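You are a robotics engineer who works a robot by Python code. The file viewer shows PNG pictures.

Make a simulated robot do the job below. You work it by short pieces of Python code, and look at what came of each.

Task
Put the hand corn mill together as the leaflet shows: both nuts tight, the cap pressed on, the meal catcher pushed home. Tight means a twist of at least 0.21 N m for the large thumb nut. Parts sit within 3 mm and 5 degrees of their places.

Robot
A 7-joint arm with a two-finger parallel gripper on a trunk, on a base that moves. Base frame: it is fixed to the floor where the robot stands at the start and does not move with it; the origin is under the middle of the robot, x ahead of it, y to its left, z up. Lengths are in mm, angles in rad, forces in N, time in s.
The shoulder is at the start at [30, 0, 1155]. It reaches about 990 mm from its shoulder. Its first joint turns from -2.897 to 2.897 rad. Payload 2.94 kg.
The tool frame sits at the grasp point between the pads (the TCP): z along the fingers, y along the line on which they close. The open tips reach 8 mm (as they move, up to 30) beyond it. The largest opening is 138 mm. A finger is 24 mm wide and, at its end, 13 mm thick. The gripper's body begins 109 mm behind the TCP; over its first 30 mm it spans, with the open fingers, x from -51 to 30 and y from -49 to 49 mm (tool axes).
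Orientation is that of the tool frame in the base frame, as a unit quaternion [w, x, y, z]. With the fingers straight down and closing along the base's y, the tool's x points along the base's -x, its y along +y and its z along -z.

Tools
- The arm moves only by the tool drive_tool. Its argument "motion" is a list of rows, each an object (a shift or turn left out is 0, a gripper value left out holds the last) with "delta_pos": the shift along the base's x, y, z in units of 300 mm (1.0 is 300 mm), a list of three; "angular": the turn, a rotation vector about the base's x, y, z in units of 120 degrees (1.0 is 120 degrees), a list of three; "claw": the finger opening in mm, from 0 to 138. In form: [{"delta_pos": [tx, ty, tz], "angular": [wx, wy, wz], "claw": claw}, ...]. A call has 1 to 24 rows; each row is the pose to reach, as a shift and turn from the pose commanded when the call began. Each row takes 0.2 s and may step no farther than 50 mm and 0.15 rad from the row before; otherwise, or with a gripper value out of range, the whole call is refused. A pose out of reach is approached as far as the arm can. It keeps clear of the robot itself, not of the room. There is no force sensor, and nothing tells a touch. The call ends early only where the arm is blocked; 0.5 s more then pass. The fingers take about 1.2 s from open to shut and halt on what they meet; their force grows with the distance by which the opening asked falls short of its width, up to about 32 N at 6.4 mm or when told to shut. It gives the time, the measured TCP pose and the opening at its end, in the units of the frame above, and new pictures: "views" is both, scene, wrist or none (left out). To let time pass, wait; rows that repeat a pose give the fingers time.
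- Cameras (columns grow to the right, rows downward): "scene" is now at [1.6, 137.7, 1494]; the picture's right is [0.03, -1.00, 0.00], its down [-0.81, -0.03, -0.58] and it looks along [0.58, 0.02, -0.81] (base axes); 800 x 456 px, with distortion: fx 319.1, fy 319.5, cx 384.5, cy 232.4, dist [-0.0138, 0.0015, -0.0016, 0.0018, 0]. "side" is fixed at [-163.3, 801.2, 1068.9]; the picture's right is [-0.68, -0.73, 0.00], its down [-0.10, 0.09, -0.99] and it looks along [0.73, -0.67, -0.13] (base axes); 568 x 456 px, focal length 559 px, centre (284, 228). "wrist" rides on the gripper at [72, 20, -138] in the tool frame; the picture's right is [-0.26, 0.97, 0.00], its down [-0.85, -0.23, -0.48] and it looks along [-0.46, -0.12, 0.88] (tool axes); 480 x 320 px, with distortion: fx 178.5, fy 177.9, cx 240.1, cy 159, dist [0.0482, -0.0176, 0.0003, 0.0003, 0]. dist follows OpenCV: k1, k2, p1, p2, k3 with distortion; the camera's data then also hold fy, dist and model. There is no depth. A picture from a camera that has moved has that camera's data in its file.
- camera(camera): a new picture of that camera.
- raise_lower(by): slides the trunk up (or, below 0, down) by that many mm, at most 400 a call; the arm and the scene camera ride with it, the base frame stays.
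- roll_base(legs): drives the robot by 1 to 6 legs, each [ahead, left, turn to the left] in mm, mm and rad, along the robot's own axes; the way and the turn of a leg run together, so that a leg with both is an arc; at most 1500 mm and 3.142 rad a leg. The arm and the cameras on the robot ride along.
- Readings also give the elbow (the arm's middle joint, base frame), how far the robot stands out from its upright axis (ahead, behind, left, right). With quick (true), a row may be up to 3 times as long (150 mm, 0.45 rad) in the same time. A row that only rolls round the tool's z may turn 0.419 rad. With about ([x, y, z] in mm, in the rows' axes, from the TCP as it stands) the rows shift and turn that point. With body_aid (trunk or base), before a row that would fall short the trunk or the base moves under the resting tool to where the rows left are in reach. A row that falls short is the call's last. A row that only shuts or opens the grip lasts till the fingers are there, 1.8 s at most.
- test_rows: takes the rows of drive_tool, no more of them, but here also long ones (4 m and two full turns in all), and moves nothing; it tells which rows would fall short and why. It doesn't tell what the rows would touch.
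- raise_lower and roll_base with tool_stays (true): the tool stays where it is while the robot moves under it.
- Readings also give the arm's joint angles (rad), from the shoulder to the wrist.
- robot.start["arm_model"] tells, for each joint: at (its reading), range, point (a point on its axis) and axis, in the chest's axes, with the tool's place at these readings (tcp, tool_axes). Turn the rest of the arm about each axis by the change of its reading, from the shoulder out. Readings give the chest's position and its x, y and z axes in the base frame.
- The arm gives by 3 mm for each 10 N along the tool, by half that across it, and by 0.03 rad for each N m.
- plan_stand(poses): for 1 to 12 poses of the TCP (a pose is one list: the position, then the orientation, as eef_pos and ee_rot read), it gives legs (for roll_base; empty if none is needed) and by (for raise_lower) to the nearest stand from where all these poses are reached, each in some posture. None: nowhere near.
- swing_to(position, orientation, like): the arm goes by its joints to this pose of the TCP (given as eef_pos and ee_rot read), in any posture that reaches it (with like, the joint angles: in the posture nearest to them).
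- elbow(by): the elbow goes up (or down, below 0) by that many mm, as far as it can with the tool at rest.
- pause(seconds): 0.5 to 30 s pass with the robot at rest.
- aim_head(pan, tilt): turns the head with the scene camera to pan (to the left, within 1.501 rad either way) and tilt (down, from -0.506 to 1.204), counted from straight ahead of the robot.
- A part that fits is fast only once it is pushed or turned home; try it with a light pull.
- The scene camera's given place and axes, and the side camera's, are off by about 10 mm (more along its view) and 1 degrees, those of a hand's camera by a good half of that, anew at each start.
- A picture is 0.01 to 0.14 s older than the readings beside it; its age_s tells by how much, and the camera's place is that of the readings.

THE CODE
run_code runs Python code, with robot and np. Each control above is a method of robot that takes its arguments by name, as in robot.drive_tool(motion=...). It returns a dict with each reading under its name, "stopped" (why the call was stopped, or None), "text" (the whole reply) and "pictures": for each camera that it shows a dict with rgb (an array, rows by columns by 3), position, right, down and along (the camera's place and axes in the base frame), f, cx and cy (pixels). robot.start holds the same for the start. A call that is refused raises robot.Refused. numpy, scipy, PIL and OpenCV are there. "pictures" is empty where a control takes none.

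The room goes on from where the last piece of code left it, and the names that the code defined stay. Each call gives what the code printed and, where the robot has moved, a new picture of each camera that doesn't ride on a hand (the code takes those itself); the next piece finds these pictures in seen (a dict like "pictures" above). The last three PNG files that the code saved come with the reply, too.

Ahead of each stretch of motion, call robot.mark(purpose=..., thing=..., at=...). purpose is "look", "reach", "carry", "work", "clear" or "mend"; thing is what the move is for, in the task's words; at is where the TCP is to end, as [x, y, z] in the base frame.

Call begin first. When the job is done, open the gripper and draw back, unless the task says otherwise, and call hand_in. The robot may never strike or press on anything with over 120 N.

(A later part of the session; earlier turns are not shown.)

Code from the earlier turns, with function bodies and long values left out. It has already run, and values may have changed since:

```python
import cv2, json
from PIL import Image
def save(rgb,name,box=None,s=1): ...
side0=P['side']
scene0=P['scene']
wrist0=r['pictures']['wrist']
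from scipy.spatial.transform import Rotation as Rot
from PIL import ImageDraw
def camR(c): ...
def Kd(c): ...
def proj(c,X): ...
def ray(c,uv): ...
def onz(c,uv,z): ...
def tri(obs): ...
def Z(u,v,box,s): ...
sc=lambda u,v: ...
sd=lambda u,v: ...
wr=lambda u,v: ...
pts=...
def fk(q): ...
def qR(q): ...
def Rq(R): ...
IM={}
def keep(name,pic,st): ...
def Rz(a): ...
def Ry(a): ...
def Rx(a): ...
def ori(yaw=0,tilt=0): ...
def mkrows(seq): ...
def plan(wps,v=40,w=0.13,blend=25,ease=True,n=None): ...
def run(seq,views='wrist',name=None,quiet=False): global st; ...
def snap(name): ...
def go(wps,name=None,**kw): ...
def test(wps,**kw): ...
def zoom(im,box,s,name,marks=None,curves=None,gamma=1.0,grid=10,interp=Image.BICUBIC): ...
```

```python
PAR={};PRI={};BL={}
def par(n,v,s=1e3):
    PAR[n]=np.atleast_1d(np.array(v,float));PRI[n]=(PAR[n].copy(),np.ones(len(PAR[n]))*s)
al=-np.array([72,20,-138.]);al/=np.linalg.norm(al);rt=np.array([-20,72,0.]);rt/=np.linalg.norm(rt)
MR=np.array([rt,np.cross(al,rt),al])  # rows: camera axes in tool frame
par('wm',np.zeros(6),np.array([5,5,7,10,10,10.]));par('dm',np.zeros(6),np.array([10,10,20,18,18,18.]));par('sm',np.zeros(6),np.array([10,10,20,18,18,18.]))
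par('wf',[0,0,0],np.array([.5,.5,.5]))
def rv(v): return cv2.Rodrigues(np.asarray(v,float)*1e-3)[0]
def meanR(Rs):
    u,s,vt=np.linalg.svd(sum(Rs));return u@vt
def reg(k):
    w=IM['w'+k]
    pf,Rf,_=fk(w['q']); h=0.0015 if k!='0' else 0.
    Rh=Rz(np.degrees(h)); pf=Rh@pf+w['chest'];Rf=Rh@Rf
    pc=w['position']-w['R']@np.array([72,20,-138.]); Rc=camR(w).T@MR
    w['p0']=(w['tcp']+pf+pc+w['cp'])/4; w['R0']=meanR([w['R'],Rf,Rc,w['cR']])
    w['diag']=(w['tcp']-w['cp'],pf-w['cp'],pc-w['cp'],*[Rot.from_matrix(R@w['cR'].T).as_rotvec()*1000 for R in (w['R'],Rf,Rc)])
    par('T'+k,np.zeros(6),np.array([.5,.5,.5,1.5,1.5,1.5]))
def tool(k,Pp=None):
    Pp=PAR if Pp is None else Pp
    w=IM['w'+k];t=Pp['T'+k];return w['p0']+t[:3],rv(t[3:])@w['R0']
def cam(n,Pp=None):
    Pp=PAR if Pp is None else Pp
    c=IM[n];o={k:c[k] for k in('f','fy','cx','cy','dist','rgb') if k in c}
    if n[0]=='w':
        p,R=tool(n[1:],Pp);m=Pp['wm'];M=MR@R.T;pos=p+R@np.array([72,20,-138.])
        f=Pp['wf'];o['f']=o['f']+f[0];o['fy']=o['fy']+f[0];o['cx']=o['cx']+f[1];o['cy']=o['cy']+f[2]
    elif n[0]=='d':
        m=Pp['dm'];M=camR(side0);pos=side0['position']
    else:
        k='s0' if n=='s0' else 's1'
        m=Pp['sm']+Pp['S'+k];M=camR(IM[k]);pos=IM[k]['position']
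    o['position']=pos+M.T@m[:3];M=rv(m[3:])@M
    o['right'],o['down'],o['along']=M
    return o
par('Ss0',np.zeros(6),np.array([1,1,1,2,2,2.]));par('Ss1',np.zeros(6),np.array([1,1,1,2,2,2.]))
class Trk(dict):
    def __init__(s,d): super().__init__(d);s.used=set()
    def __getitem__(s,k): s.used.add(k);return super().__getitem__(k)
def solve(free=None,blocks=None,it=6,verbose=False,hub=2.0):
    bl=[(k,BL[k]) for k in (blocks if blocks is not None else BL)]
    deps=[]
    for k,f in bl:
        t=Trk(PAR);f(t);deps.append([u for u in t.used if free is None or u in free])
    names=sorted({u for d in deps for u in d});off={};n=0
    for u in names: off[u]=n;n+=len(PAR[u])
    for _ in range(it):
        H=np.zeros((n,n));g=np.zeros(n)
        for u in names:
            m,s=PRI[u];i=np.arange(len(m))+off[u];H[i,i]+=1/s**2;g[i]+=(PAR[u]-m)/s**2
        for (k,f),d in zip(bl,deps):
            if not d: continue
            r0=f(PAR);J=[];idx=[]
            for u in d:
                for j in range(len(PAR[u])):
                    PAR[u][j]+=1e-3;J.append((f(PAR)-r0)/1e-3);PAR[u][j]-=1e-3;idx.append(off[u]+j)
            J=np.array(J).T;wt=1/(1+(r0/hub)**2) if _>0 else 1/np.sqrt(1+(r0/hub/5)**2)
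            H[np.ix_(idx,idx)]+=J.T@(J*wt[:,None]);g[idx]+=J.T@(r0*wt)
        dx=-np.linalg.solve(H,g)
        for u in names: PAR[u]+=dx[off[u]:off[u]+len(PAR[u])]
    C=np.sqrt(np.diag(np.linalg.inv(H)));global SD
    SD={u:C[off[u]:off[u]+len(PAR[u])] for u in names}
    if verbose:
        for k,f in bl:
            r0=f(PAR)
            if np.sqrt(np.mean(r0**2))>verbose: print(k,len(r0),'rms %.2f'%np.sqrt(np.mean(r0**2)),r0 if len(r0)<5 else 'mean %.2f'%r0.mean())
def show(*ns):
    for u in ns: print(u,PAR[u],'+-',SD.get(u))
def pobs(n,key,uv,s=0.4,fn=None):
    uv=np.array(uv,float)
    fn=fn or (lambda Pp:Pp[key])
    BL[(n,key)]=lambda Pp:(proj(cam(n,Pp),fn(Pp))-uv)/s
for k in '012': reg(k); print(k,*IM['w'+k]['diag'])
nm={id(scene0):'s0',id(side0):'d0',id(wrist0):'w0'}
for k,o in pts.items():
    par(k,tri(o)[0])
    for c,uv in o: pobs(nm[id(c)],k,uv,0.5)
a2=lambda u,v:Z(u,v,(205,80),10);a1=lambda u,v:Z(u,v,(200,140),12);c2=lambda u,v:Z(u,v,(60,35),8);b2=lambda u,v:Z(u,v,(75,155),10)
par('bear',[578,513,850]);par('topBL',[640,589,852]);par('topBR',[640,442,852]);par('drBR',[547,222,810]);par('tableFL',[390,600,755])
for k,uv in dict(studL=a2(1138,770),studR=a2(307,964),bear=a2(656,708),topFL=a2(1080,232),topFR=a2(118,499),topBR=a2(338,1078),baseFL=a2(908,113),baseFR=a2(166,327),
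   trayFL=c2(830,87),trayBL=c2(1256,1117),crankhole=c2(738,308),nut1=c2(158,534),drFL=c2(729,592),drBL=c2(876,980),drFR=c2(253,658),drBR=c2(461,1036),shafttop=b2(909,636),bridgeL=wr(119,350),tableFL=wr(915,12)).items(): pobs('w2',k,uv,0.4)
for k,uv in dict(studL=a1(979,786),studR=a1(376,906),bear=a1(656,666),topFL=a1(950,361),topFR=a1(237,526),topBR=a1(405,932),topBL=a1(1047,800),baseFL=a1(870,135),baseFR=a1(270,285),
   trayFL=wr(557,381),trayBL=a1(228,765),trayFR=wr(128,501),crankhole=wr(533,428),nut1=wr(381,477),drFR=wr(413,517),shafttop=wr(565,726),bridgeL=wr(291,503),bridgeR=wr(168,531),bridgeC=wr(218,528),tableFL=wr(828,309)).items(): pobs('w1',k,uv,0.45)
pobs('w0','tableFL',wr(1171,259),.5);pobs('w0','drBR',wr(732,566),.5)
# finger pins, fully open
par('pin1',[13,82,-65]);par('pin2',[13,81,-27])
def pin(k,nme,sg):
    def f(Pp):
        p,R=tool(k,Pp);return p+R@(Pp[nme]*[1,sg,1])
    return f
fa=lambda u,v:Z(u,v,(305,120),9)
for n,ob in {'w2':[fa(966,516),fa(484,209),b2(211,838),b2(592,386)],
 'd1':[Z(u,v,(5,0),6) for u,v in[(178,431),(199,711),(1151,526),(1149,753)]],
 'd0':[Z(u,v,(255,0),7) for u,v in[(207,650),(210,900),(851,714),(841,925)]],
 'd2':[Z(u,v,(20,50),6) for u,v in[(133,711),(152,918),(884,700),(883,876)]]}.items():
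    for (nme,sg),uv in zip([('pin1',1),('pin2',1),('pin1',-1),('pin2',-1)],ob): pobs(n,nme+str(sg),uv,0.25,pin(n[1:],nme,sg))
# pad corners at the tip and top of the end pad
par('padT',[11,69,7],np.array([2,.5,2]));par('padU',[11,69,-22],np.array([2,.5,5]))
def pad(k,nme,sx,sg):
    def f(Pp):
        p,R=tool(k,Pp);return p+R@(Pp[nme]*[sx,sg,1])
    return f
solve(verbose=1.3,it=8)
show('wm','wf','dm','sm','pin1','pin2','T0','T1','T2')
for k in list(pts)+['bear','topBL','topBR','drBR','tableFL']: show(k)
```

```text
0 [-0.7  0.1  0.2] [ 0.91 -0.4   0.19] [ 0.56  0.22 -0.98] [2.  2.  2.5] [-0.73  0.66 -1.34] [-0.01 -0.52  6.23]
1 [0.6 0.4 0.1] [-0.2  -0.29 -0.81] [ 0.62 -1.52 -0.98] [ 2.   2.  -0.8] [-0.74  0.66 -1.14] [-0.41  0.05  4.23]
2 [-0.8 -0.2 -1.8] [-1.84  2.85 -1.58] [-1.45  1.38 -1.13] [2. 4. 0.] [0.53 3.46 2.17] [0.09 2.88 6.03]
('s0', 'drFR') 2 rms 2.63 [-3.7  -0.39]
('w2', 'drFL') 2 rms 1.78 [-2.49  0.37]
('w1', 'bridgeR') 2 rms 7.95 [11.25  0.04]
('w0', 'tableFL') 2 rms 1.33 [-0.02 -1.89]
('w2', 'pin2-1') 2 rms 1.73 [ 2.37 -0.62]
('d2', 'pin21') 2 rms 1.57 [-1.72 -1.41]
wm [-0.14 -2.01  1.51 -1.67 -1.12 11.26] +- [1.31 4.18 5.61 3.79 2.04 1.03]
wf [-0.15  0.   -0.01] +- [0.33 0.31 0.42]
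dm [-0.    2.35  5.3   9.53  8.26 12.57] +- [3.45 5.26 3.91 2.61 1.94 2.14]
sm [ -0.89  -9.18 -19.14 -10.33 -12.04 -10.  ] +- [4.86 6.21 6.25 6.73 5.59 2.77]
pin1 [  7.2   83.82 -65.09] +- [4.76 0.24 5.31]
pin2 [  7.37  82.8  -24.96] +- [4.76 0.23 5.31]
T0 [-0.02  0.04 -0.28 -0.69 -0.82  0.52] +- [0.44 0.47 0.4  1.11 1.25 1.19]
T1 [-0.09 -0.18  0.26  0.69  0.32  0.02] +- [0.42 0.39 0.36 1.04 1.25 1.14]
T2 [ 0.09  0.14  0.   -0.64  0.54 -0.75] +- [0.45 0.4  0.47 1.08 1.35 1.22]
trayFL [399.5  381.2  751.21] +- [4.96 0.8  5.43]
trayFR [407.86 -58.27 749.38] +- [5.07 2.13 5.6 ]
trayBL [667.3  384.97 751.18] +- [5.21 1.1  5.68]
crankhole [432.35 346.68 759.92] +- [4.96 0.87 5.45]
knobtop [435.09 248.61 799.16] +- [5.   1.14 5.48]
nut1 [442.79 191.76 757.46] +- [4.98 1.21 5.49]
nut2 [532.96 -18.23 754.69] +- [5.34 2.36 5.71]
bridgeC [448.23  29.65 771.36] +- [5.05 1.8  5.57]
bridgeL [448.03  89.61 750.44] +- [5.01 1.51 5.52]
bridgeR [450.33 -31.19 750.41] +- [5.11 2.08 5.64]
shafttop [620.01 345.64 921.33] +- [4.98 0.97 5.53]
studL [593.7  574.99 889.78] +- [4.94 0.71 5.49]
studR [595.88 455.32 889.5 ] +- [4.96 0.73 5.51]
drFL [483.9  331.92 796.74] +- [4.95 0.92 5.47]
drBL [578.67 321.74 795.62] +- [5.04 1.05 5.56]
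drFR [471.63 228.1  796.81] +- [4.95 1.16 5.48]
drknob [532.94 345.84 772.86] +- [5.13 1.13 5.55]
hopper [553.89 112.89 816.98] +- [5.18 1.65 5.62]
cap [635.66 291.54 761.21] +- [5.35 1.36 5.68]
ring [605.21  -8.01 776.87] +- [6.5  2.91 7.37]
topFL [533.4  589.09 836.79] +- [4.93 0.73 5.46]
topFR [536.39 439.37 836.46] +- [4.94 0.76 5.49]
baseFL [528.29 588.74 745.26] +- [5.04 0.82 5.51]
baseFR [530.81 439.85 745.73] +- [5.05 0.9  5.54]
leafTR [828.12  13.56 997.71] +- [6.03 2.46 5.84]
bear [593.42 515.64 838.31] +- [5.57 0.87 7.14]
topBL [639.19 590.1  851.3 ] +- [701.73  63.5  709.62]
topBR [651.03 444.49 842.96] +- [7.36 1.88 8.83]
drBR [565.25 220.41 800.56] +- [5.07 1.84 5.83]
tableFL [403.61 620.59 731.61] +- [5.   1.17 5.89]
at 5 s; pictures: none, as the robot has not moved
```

```python
rt=np.array([-0.2621,0.965,0]);rt/=np.linalg.norm(rt);al=np.array([-0.46,-0.1248,0.879]);al-=rt*(al@rt);al/=np.linalg.norm(al)
MR=np.array([rt,np.cross(al,rt),al])
def reg(k):
    w=IM['w'+k]
    pc=w['position']-w['R']@np.array([72.2,19.6,-138.]); Rc=camR(w).T@MR
    w['p0']=(w['tcp']+pc+w['cp'])/3; w['R0']=meanR([w['R'],Rc,w['cR']])
    w['diag']=(w['tcp']-w['cp'],pc-w['cp'],*[Rot.from_matrix(R@w['cR'].T).as_rotvec()*1000 for R in (w['R'],Rc)])
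    par('T'+k,np.zeros(6),np.array([.6,.6,.6,1.5,1.5,1.5]))
for k in '012': reg(k); print(k,*IM['w'+k]['diag'])
del BL[('w1','bridgeR')],BL[('s0','drFR')],BL[('w2','pin2-1')]
pobs('w2','pin2-1',b2(597,386),.4,pin('2','pin2',-1))
par('padT',[11,69,7.5],np.array([2,.5,.7]));par('padU',[11,69,-22],np.array([2,.5,5]));par('padM',[11,69,-60],np.array([2,1.,5]))
for nme,sx,sg,uv in [('padT',1,1,fa(112,118)),('padT',-1,1,fa(122,325)),('padU',1,1,fa(283,250)),('padU',-1,1,fa(287,492)),('padM',1,1,fa(640,545)),('padM',-1,1,fa(613,830)),
  ('padT',1,-1,b2(935,125)),('padT',-1,-1,b2(1040,305)),('padU',1,-1,b2(775,340)),('padU',-1,-1,b2(905,555)),('padM',1,-1,b2(462,765)),('padM',-1,-1,b2(662,990))]:
    pobs('w2',(nme,sx,sg),uv,0.6,pad('2',nme,sx,sg))
for nme,sx,sg,u,v in [('padT',-1,-1,1018,957),('padT',1,-1,1088,958),('padU',-1,-1,1020,773),('padU',1,-1,1088,770),('padM',-1,-1,1020,549),('padM',1,-1,1087,543)]:
    pobs('d1',(nme,sx,sg),Z(u,v,(5,0),6),0.5,pad('1',nme,sx,sg))
for nme,sx,sg,u,v in [('padT',-1,-1,697,1114),('padT',1,-1,787,1114),('padU',-1,-1,705,945),('padU',1,-1,795,940),('padM',-1,-1,714,738),('padM',1,-1,806,730)]:
    pobs('d0',(nme,sx,sg),Z(u,v,(255,0),7),0.5,pad('0',nme,sx,sg))
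solve(verbose=1.3,it=8)
show('wm','wf','dm','sm','pin1','pin2','padT','padU','padM','T0','T1','T2')
for k in list(pts)+['bear','topBL','topBR','drBR','tableFL']: show(k)
zoom('d0',(145,228,200,358),9,'a.png',gamma=0.7)
zoom('d0',(0,270,150,420),8,'b.png',gamma=0.6)
```

```text
0 [-0.7  0.1  0.2] [ 0.76  0.62 -0.98] [2.  2.  2.5] [0.15 0.04 0.49]
1 [0.6 0.4 0.1] [ 0.82 -1.12 -0.98] [ 2.   2.  -0.8] [-0.26  0.61 -1.5 ]
2 [-0.8 -0.2 -1.8] [-1.25  1.78 -1.13] [2. 4. 0.] [0.23 3.44 0.29]
('w2', 'drFL') 2 rms 1.77 [-2.47  0.38]
('d2', 'pin21') 2 rms 1.51 [-1.72 -1.27]
('w2', ('padT', 1, 1)) 2 rms 1.66 [-0.3  -2.34]
('w2', ('padT', -1, 1)) 2 rms 1.90 [ 0.36 -2.66]
wm [-1.68 -4.78 -3.72 -2.68  0.93  6.25] +- [0.32 0.57 0.8  3.61 1.98 1.04]
wf [-0.2   0.06 -0.06] +- [0.33 0.29 0.42]
dm [ 2.48 -1.73  3.5  10.31  7.38 12.43] +- [1.48 2.07 1.57 2.54 1.97 2.12]
sm [ -0.85  -7.09 -22.54 -10.24 -10.83 -11.33] +- [4.88 5.56 3.05 6.55 5.62 2.8 ]
pin1 [ 12.58  83.48 -68.64] +- [0.26 0.24 0.76]
pin2 [ 12.71  82.42 -28.64] +- [0.25 0.23 0.75]
padT [11.3  69.24  7.7 ] +- [0.3  0.26 0.68]
padU [ 11.44  69.91 -25.5 ] +- [0.24 0.25 0.77]
padM [ 11.08  70.83 -64.78] +- [0.21 0.27 0.77]
T0 [ 0.39  0.39 -0.28 -0.72 -0.86  0.05] +- [0.5  0.53 0.44 1.11 1.24 1.2 ]
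T1 [-0.11 -0.63  0.15  0.61 -0.26 -0.07] +- [0.48 0.45 0.41 1.05 1.24 1.15]
T2 [-0.29  0.25  0.09 -0.36  0.96 -0.71] +- [0.51 0.45 0.51 1.08 1.35 1.22]
trayFL [394.21 381.48 756.13] +- [1.16 0.8  1.28]
trayFR [401.96 -56.2  754.15] +- [1.56 2.13 1.68]
trayBL [661.05 384.92 755.98] +- [1.82 1.1  1.73]
crankhole [426.9  347.05 764.77] +- [1.17 0.87 1.3 ]
knobtop [429.57 249.27 803.79] +- [1.39 1.16 1.37]
nut1 [437.08 192.73 762.25] +- [1.22 1.22 1.38]
nut2 [526.73 -16.5  759.35] +- [2.19 2.36 1.88]
bridgeC [442.3   31.24 776.04] +- [1.51 1.81 1.57]
bridgeL [442.16  90.99 755.2 ] +- [1.31 1.51 1.44]
bridgeR [444.64 -29.42 754.85] +- [1.77 2.12 1.79]
shafttop [613.87 345.7  925.53] +- [1.32 0.98 1.33]
studL [588.13 574.22 894.12] +- [1.15 0.74 1.26]
studR [590.03 455.   893.86] +- [1.19 0.74 1.29]
drFL [478.28 332.25 801.39] +- [1.15 0.93 1.31]
drBL [572.67 321.99 800.26] +- [1.4  1.05 1.45]
drFR [465.69 229.54 802.  ] +- [1.16 1.19 1.34]
drknob [527.1  346.13 777.63] +- [1.69 1.12 1.49]
hopper [547.77 113.93 821.41] +- [1.88 1.66 1.65]
cap [629.43 291.9  765.91] +- [2.16 1.37 1.78]
ring [598.48  -6.38 781.58] +- [4.24 2.9  4.91]
topFL [527.99 588.38 841.38] +- [1.11 0.76 1.23]
topFR [530.75 439.18 840.98] +- [1.14 0.78 1.3 ]
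baseFL [522.83 588.11 750.21] +- [1.4  0.84 1.41]
baseFR [525.13 439.74 750.61] +- [1.4  0.9  1.47]
leafTR [ 820.95   14.65 1001.19] +- [3.33 2.45 1.99]
bear [588.   515.1  842.33] +- [2.83 0.88 4.68]
topBL [638.5  589.81 850.59] +- [702.11  63.12 709.27]
topBR [645.29 443.99 847.06] +- [5.54 1.88 6.95]
drBR [559.12 221.07 805.14] +- [1.52 1.84 2.28]
tableFL [398.64 620.12 736.69] +- [1.33 1.18 2.59]
at 5 s; pictures: a.png, b.png
```

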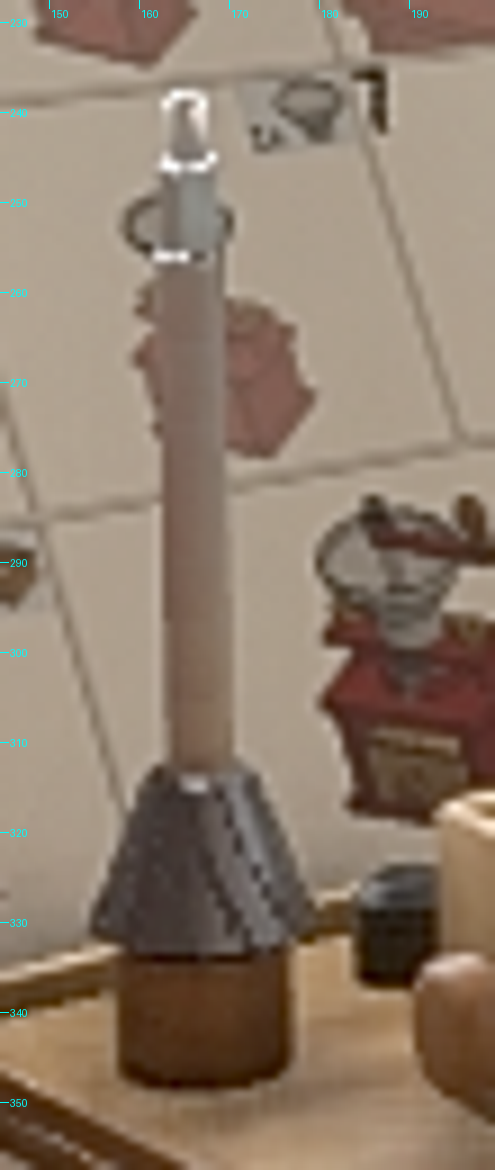

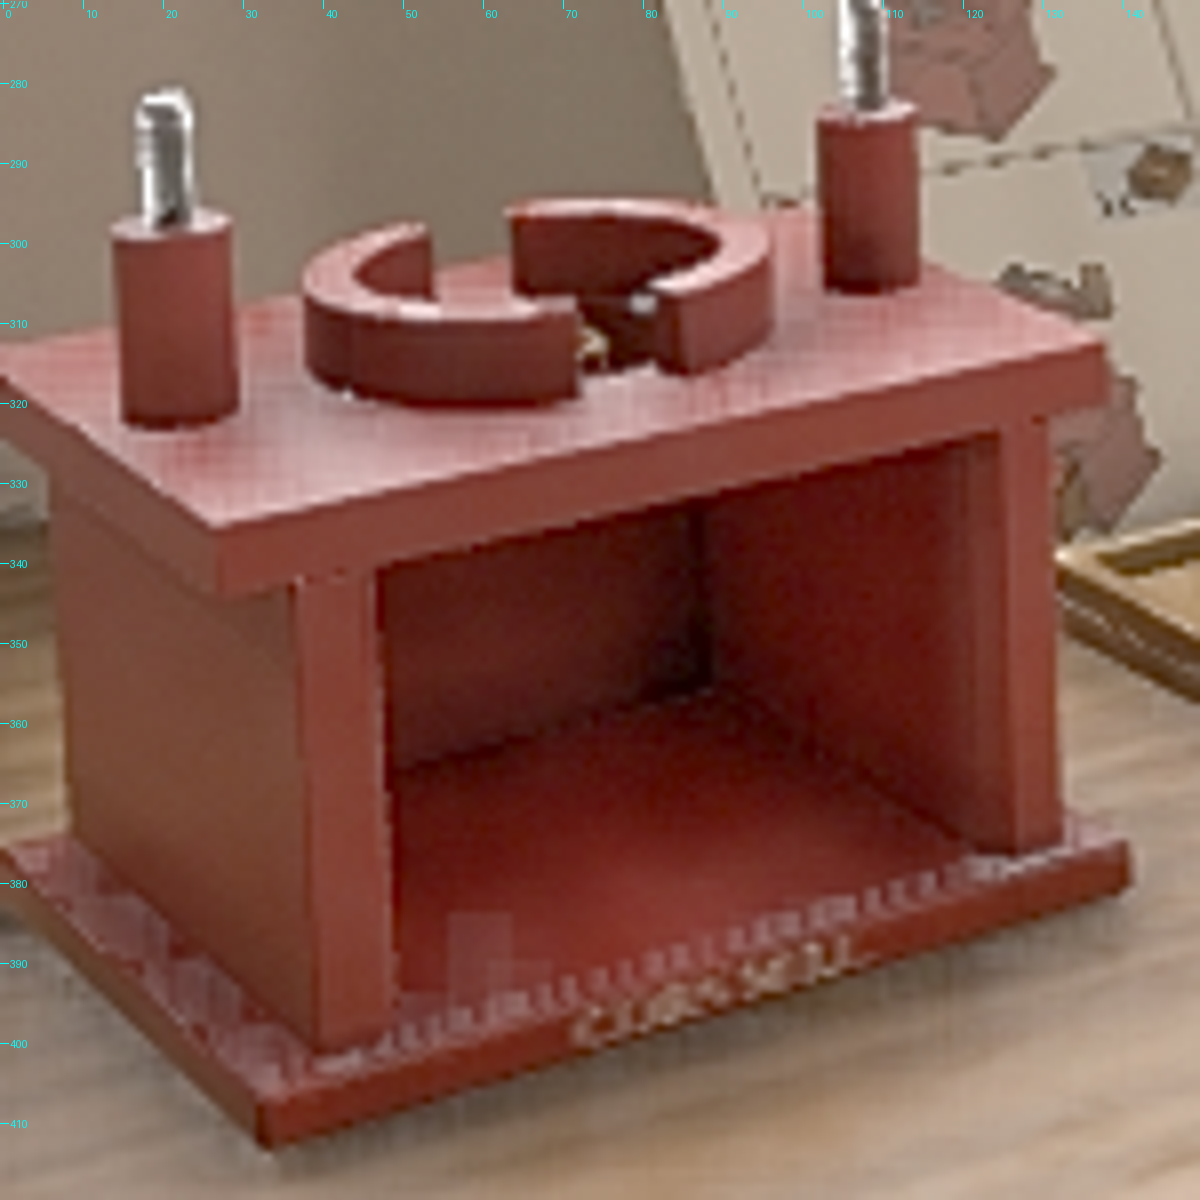

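```python
robot.mark(purpose='reach',thing='shaft with the cone burr',at=[613.9,345.7,930])
go([([613.9,345.7,978],ori(0),44),([613.9,345.7,930],None,40)],name='3',blend=18)
reg('3');print(*IM['w3']['diag'])
save(IM['w3']['rgb'],'a.png',None,3)
zoom('w3',(195,110,295,210),12,'b.png',gamma=0.9)
zoom('d3',(115,130,215,300),7,'c.png',gamma=0.7)
```

```text
t 6.6 cmd [613.9 345.7 930. ] err [0.  0.  0.6] rot(mrad) [ 0.  4. -6.] grip 40.7 q [-0.323, 0.754, -0.267, 1.522, 0.234, 0.901, -0.017] chestz 1154.4 stopped None
[0.  0.  0.6] [-1.47  0.17 -0.39] [ 0.  4. -6.] [ 0.77  4.3  -5.57]
at 7 s; pictures: scene, side, a.png, b.png, c.png
```

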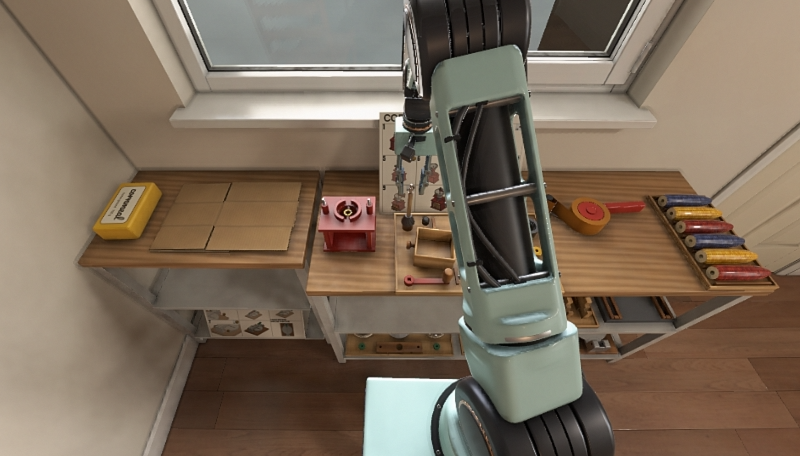

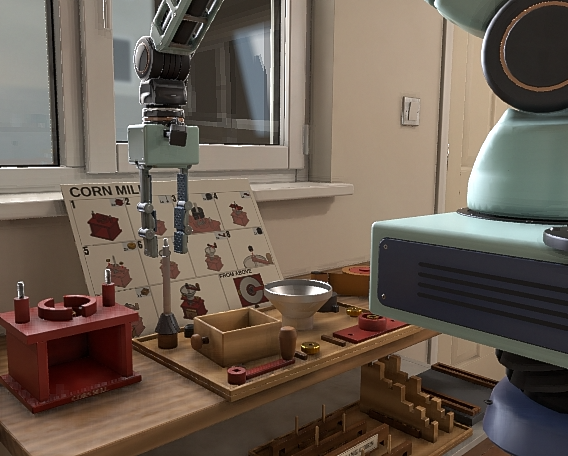

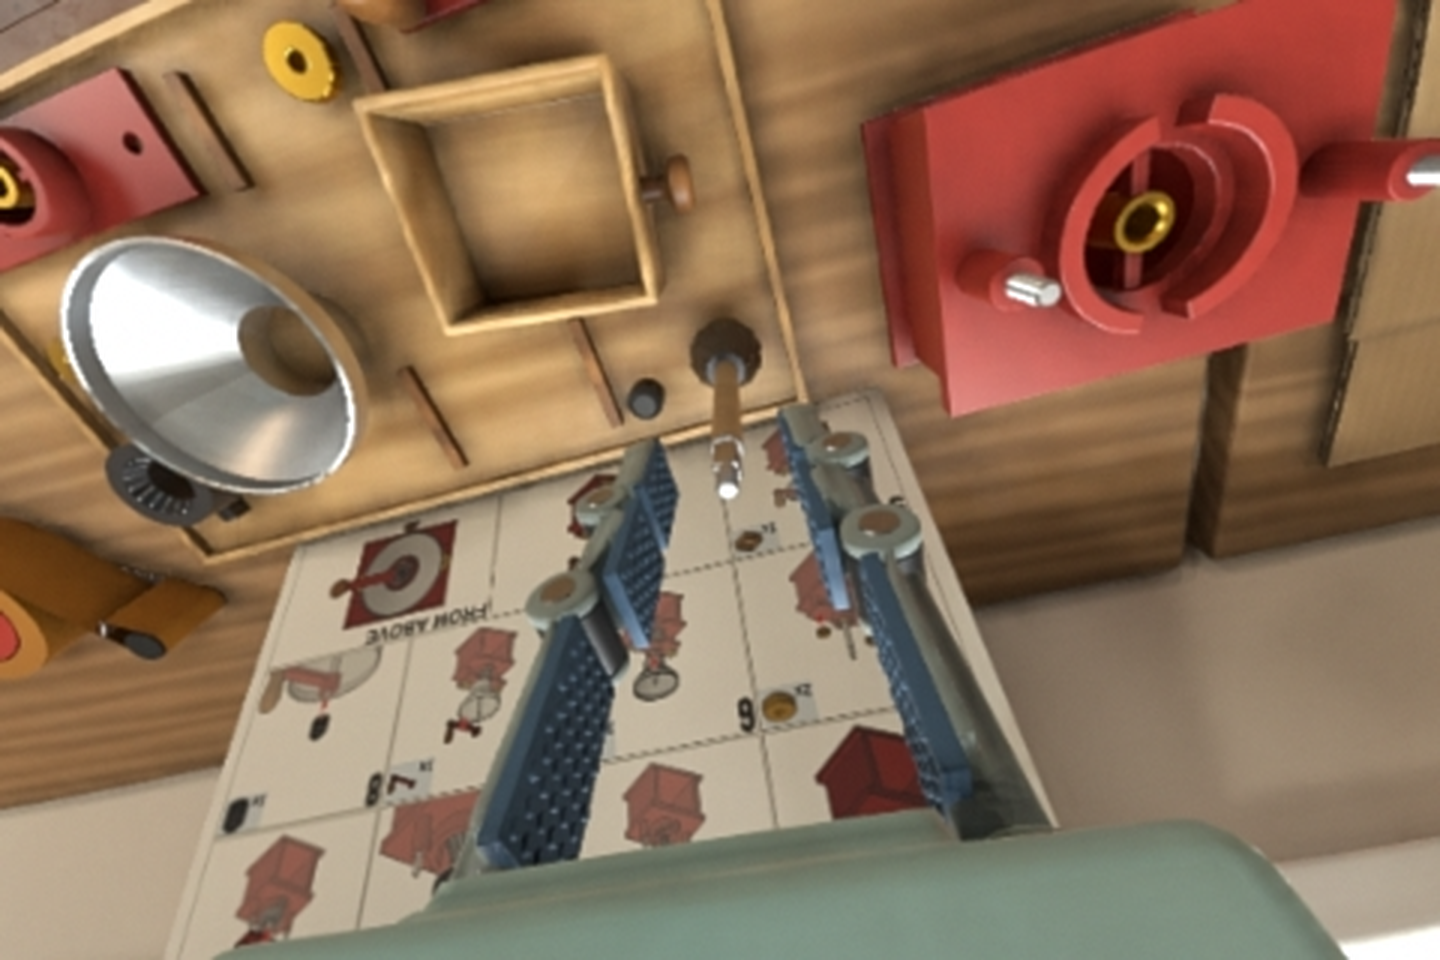

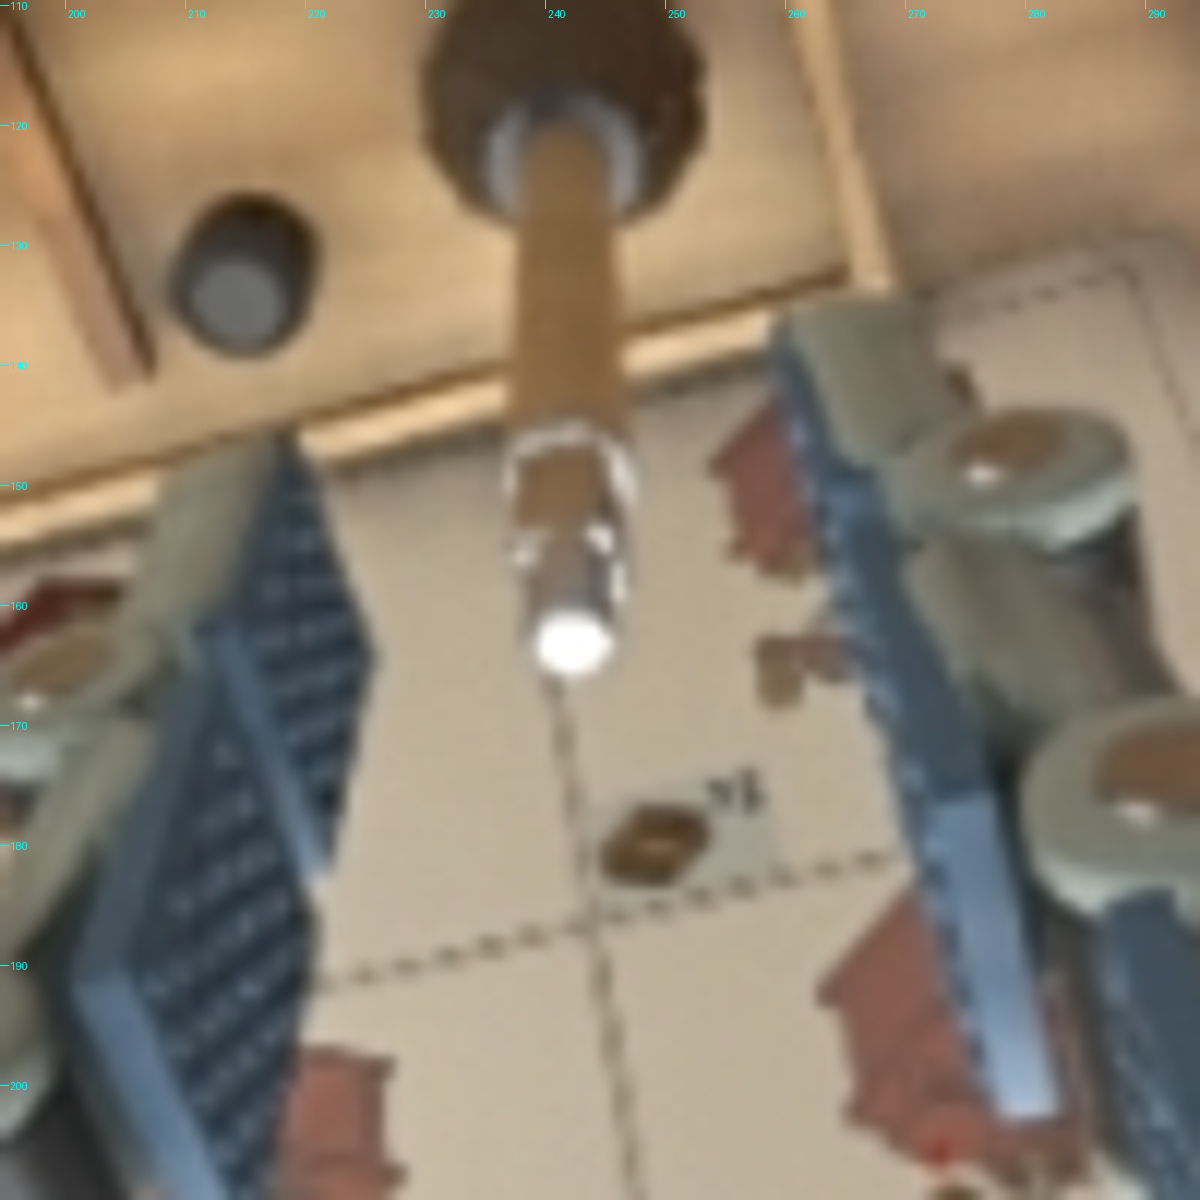

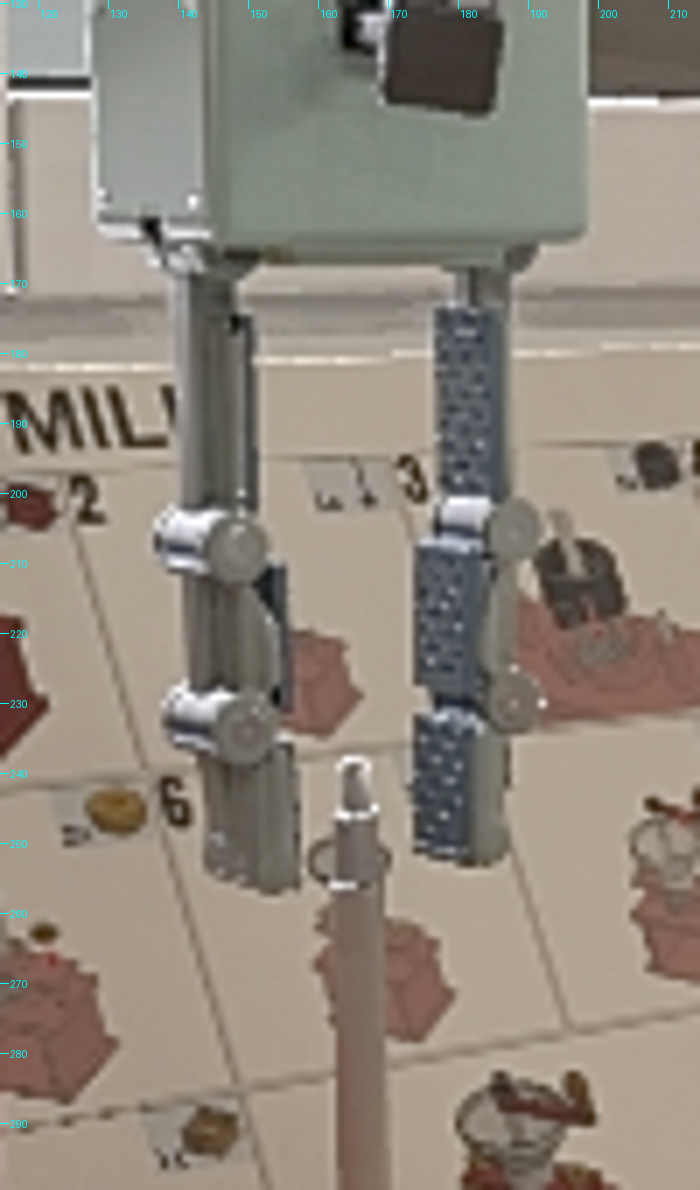

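```python
from scipy.ndimage import map_coordinates, gaussian_filter1d
def reg(k):
    w=IM['w'+k]
    pc=w['position']-w['R']@np.array([72.2,19.6,-138.]); Rc=camR(w).T@MR
    w['p0']=(w['tcp']+pc+w['cp'])/3; w['R0']=meanR([w['R'],2*Rc,0.3*w['cR']])
    w['diag']=(w['tcp']-w['cp'],pc-w['cp'],*[Rot.from_matrix(R@w['cR'].T).as_rotvec()*1000 for R in (w['R'],Rc)])
    par('T'+k,np.zeros(6),np.array([.6,.6,.6,1.3,1.3,1.3]))
for k in '0123': reg(k)
EP={}
def eobs(n,key,fn,t,search=1.5,pol=0,s=0.25,ming=5,ch=None):
    """fn(Pp,t,campos)->Nx3 ; looks for the colour edge along the normals"""
    t=np.asarray(t,float);c=cam(n);X=fn(PAR,t,c['position']);uv=proj(c,X)
    tg=proj(c,fn(PAR,t+1e-3,c['position']))-uv;tg/=np.linalg.norm(tg,axis=1)[:,None]+1e-12;nr=np.c_[tg[:,1],-tg[:,0]]
    ds=np.arange(-search-1.5,search+1.51,0.125);img=IM[n].setdefault('lin',(np.asarray(IM[n]['rgb'])/255.)**1.5*255)
    prof=0
    for o in(-.6,0,.6):
        Q=uv[:,None,:]+ds[None,:,None]*nr[:,None,:]+o*tg[:,None,:]
        prof=prof+np.stack([map_coordinates(img[...,k],[Q[...,1],Q[...,0]],order=1,mode='nearest') for k in range(3)],-1)/3
    G=gaussian_filter1d(prof,4,axis=1,order=1)*8
    g=np.linalg.norm(G,axis=2) if ch is None else np.abs(G@np.array(ch))
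    if pol: g=g*(np.sign(G@np.array(ch if ch is not None else [1,1,1.]))==pol)
    ok=[];pt=[]
    H,W=img.shape[:2]
    for i in range(len(t)):
        if not(2<uv[i,0]<W-3 and 2<uv[i,1]<H-3): continue
        m=np.abs(ds)<=search;gi=g[i]
        pk=[j for j in np.where(m)[0] if gi[j]>=gi[j-1] and gi[j]>gi[j+1] and gi[j]>ming]
        if not pk: continue
        j=max(pk,key=lambda j:gi[j]*np.exp(-(ds[j]/search)**2*.7))
        d=ds[j]+0.125*0.5*(gi[j-1]-gi[j+1])/(gi[j-1]-2*gi[j]+gi[j+1]-1e-9)
        ok.append(i);pt.append(uv[i]+d*nr[i])
    if len(ok)<2: BL.pop((n,key),None);EP.pop((n,key),None);return
    tt=t[ok];pt=np.array(pt);nn=nr[ok];sg=s*np.sqrt(max(1,len(ok)/5))
    def f(Pp):
        c=cam(n,Pp);return np.sum((proj(c,fn(Pp,tt,c['position']))-pt)*nn,1)/sg
    BL[(n,key)]=f;EP[(n,key)]=(fn,t,pt,sg)
def overlay(n,box,s,name,gamma=0.8,keys=None,extra=None):
    c=cam(n);I=zoom(n,box,s,None,gamma=gamma);d=ImageDraw.Draw(I)
    T=lambda uv:((uv[0]-box[0]+.5)*s-.5,(uv[1]-box[1]+.5)*s-.5)
    for (m,key),(fn,t,pt,sg) in EP.items():
        if m!=n or (m,key) not in BL or (keys and not str(key).startswith(keys)): continue
        for p in proj(c,fn(PAR,t,c['position'])):
            x,y=T(p);d.ellipse([x-1.5,y-1.5,x+1.5,y+1.5],fill=(0,255,0))
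        for p in pt:
            x,y=T(p);d.ellipse([x-1,y-1,x+1,y+1],fill=(0,0,255))
    for X in (extra or []):
        d.line([T(p) for p in proj(c,np.array(X))],fill=(0,255,255))
    I.save(name)
def frame(key):
    def F(Pp,X):
        m=Pp[key];a=np.radians(m[3]);c,s=np.cos(a),np.sin(a)
        return np.asarray(X,float)@np.array([[c,s,0],[-s,c,0],[0,0,1]])+m[:3]
    return F
def V(Pp,v): return v(Pp) if callable(v) else (Pp[v][0] if isinstance(v,str) and v[0]!='-' else (-Pp[v[1:]][0] if isinstance(v,str) else v))
def VV(Pp,a): return np.array([V(Pp,x) for x in a],float)
def seg(F,a,b): return lambda Pp,t,cp:F(Pp,VV(Pp,a)[None]*(1-t[:,None])+VV(Pp,b)[None]*t[:,None])
def circ(F,c,r): return lambda Pp,t,cp:F(Pp,VV(Pp,c)[None]+V(Pp,r)*np.c_[np.cos(np.radians(t)),np.sin(np.radians(t)),0*t])
def sil(F,a,b,r,sg):
    def f(Pp,t,cp):
        A,B=F(Pp,np.array([VV(Pp,a),VV(Pp,b)]));ax=(B-A)/np.linalg.norm(B-A);rr=V(Pp,r)
        d=cp-A;d=d-ax*(d@ax);D=np.linalg.norm(d);d/=D;k=rr/D
        return A[None]+(B-A)[None]*t[:,None]+rr*(k*d+sg*np.sqrt(1-k*k)*np.cross(ax,d))
    return f
def ptf(F,a): return lambda Pp:F(Pp,VV(Pp,a)[None])[0]
L=np.linspace
w3=lambda u,v:Z(u,v,(195,110),12)
for k,uv in dict(studR=wr(1048,294),bear=wr(1145,222),topFR=wr(925,109),topBR=wr(952,416),trayBL=w3(893,305),nut1=wr(297,61),drFL=wr(610,54),drBL=wr(659,304),drFR=wr(353,101),drBR=wr(448,335),shafttop=w3(573,644),bridgeL=wr(133,143),cap=w3(238,298)).items(): pobs('w3',k,uv,0.4)
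par('pin1c',[12.6,35,-46]);par('pin2c',[12.6,34,-6])
for n,ob in {'w3':[wr(879,521),w3(1008,447),wr(561,589),w3(62,668)],'d3':[Z(u,v,(115,130),7) for u,v in[(237,549),(246,731),(515,527),(513,701)]]}.items():
    for (nme,sg),uv in zip([('pin1c',1),('pin2c',1),('pin1c',-1),('pin2c',-1)],ob): pobs(n,nme+str(sg),uv,0.3,pin(n[1:],nme,sg))
solve(verbose=1.5);show('wm','dm','pin1c','pin2c','bear','topFL','topFR','topBR','studL','studR','shafttop','cap')
par('M',[589,514.6,841.2,1.0]);FM=frame('M')
for k,v in dict(mY=75,mF=-60,mB=56,mT=-10,mbz=-91,mbF=-65,mbY=74.5,pY=60,pR=9,pZ=32,sZ=53,sR=4,rI=27.5,rO=35.5,rZ=13,bZ=-1,bO=9.5,bI=5,wY=50,wO=61,wF=-59).items(): par(k,v,5)
def mill_edges(se=1.5):
    E=lambda n,k,f,t,**kw:eobs(n,'m'+k,f,t,search=se,**kw)
    fr=seg(FM,('mF','-mY',0),('mF','mY',0));bk=seg(FM,('mB','-mY',0),('mB','mY',0));rt_=seg(FM,('mF','-mY',0),('mB','-mY',0));lf=seg(FM,('mF','mY',0),('mB','mY',0))
    bf=seg(FM,('mbF','-mbY','mbz'),('mbF','mbY','mbz'))
    E('d0','fr',fr,L(.05,.95,30));E('d0','lf',lf,L(.05,.7,12));E('d0','rt',rt_,L(.05,.4,6));E('d0','bf',bf,L(.03,.97,30))
    E('w1','fr',fr,L(.05,.95,25));E('w1','bk',bk,L(.25,.95,20));E('w1','lf',lf,L(.05,.95,15));E('w1','rt',rt_,L(.05,.5,10))
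    E('w2','bk',bk,L(.15,.95,30));E('w2','lf',lf,L(.05,.4,10));E('w2','rt',rt_,L(.05,.55,15))
    E('w3','bk',bk,L(.05,.95,40));E('w3','rt',rt_,L(.05,.95,30));E('w3','lf',lf,L(.6,.95,12))
    for sg,nm_ in(('pY','L'),('-pY','R')):
        for s_ in(1,-1):
            E('d0','post'+nm_+str(s_),sil(FM,(0,sg,0),(0,sg,'pZ'),'pR',s_),L(.15,.85,10))
            E('d0','stud'+nm_+str(s_),sil(FM,(0,sg,'pZ'),(0,sg,'sZ'),'sR',s_),L(.2,.8,6),s=.4)
    E('d0','rI',circ(FM,(0,0,'rZ'),'rI'),np.r_[L(-75,-18,12),L(18,60,8)])
    E('d0','rO',circ(FM,(0,0,'rZ'),'rO'),np.r_[L(75,160,14),L(195,250,8)])
    E('d0','rO0',circ(FM,(0,0,0),'rO'),np.r_[L(85,160,14),L(195,225,6)])
    for s_ in(1,-1): E('d0','rS'+str(s_),sil(FM,(0,0,0),(0,0,'rZ'),'rO',s_),L(.2,.8,4))
    E('w2','rI',circ(FM,(0,0,'rZ'),'rI'),np.r_[L(20,160,25),L(200,340,25)])
    E('w1','rI',circ(FM,(0,0,'rZ'),'rI'),np.r_[L(20,160,20),L(200,340,20)])
    E('w3','rI',circ(FM,(0,0,'rZ'),'rI'),np.r_[L(20,160,25),L(200,340,25)])
    E('w3','rO',circ(FM,(0,0,'rZ'),'rO'),np.r_[L(200,340,25)])
    for n in('w1','w2','w3'):
        E(n,'bO',circ(FM,(0,0,'bZ'),'bO'),L(0,345,24),s=.3 if n!='w3' else .6)
        if n!='w3':E(n,'bI',circ(FM,(0,0,'bZ'),'bI'),L(0,337.5,16),s=.3)
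for k,a in dict(topFL=('mF','mY',0),topFR=('mF','-mY',0),topBR=('mB','-mY',0),topBL=('mB','mY',0),studL=(0,'pY','sZ'),studR=(0,'-pY','sZ'),bear=(0,0,'bZ'),baseFL=('mbF','mbY','mbz'),baseFR=('mbF','-mbY','mbz')).items():
    BL[('tie',k)]=(lambda k,f:(lambda Pp:(Pp[k]-f(Pp))/0.7))(k,ptf(FM,a))
solve()
for se in(2,1.2): mill_edges(se);solve(it=4)
solve(verbose=1.5,it=2);show('wm','wf','dm','M');print({k:round(PAR[k][0],1) for k in 'mY mF mB mbz mbF mbY pY pR pZ sZ sR rI rO rZ bZ bO bI'.split()})
overlay('d0',(0,260,150,420),8,'a.png');overlay('w3',(280,0,480,150),7,'b.png');overlay('w2',(205,80,335,200),9,'c.png')
```

```text
('d0', 'drFL') 2 rms 2.08 [-2.86  0.69]
('w0', 'drFR') 2 rms 1.56 [-1.18  1.87]
('w2', ('padT', 1, 1)) 2 rms 1.59 [-0.24 -2.24]
('w2', ('padT', -1, 1)) 2 rms 1.84 [ 0.38 -2.57]
wm [-1.88 -4.66 -3.9  -3.5  -0.38  6.78] +- [0.27 0.5  0.77 2.89 1.72 0.9 ]
dm [ 2.64 -2.31  2.89 11.32  7.54 12.69] +- [1.31 1.79 1.45 2.02 1.65 1.75]
pin1c [ 11.95  35.14 -46.2 ] +- [0.43 0.22 0.89]
pin2c [12.24 34.14 -6.42] +- [0.39 0.21 0.92]
bear [588.34 515.37 841.57] +- [0.86 0.78 1.42]
topFL [527.88 588.68 841.12] +- [0.9  0.67 1.14]
topFR [530.44 439.54 840.99] +- [0.72 0.55 1.07]
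topBR [649.97 442.39 840.23] +- [1.22 0.73 1.8 ]
studL [588.16 574.52 893.86] +- [0.97 0.65 1.15]
studR [589.81 455.19 893.66] +- [0.7  0.54 1.05]
shafttop [614.56 345.7  925.01] +- [0.8  0.58 1.14]
cap [631.15 290.85 764.85] +- [1.21 0.91 1.49]
('d0', 'drFL') 2 rms 2.06 [-2.83  0.7 ]
('w0', 'drFR') 2 rms 1.53 [-1.16  1.82]
('w2', ('padT', 1, 1)) 2 rms 1.61 [-0.27 -2.26]
('w2', ('padT', -1, 1)) 2 rms 1.84 [ 0.35 -2.58]
('w3', 'drFL') 2 rms 1.58 [-2.23  0.16]
('d0', 'mstudL1') 6 rms 1.64 mean -0.60
wm [-1.92 -4.88 -3.85 -2.74 -0.18  6.54] +- [0.23 0.47 0.76 2.38 1.39 0.88]
wf [-0.2   0.08 -0.17] +- [0.26 0.23 0.36]
dm [ 2.77 -1.63  3.18 10.51  7.76 11.71] +- [1.23 1.45 1.41 1.55 1.56 1.25]
M [589.04 514.99 841.49   1.06] +- [0.65 0.48 0.91 0.11]
{'mY': np.float64(74.7), 'mF': np.float64(-59.7), 'mB': np.float64(59.5), 'mbz': np.float64(-90.9), 'mbF': np.float64(-64.6), 'mbY': np.float64(74.3), 'pY': np.float64(59.7), 'pR': np.float64(8.8), 'pZ': np.float64(32.1), 'sZ': np.float64(52.5), 'sR': np.float64(3.5), 'rI': np.float64(29.7), 'rO': np.float64(37.7), 'rZ': np.float64(15.6), 'bZ': np.float64(-0.2), 'bO': np.float64(10.5), 'bI': np.float64(6.5)}
at 7 s; pictures: a.png, b.png, c.png
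```

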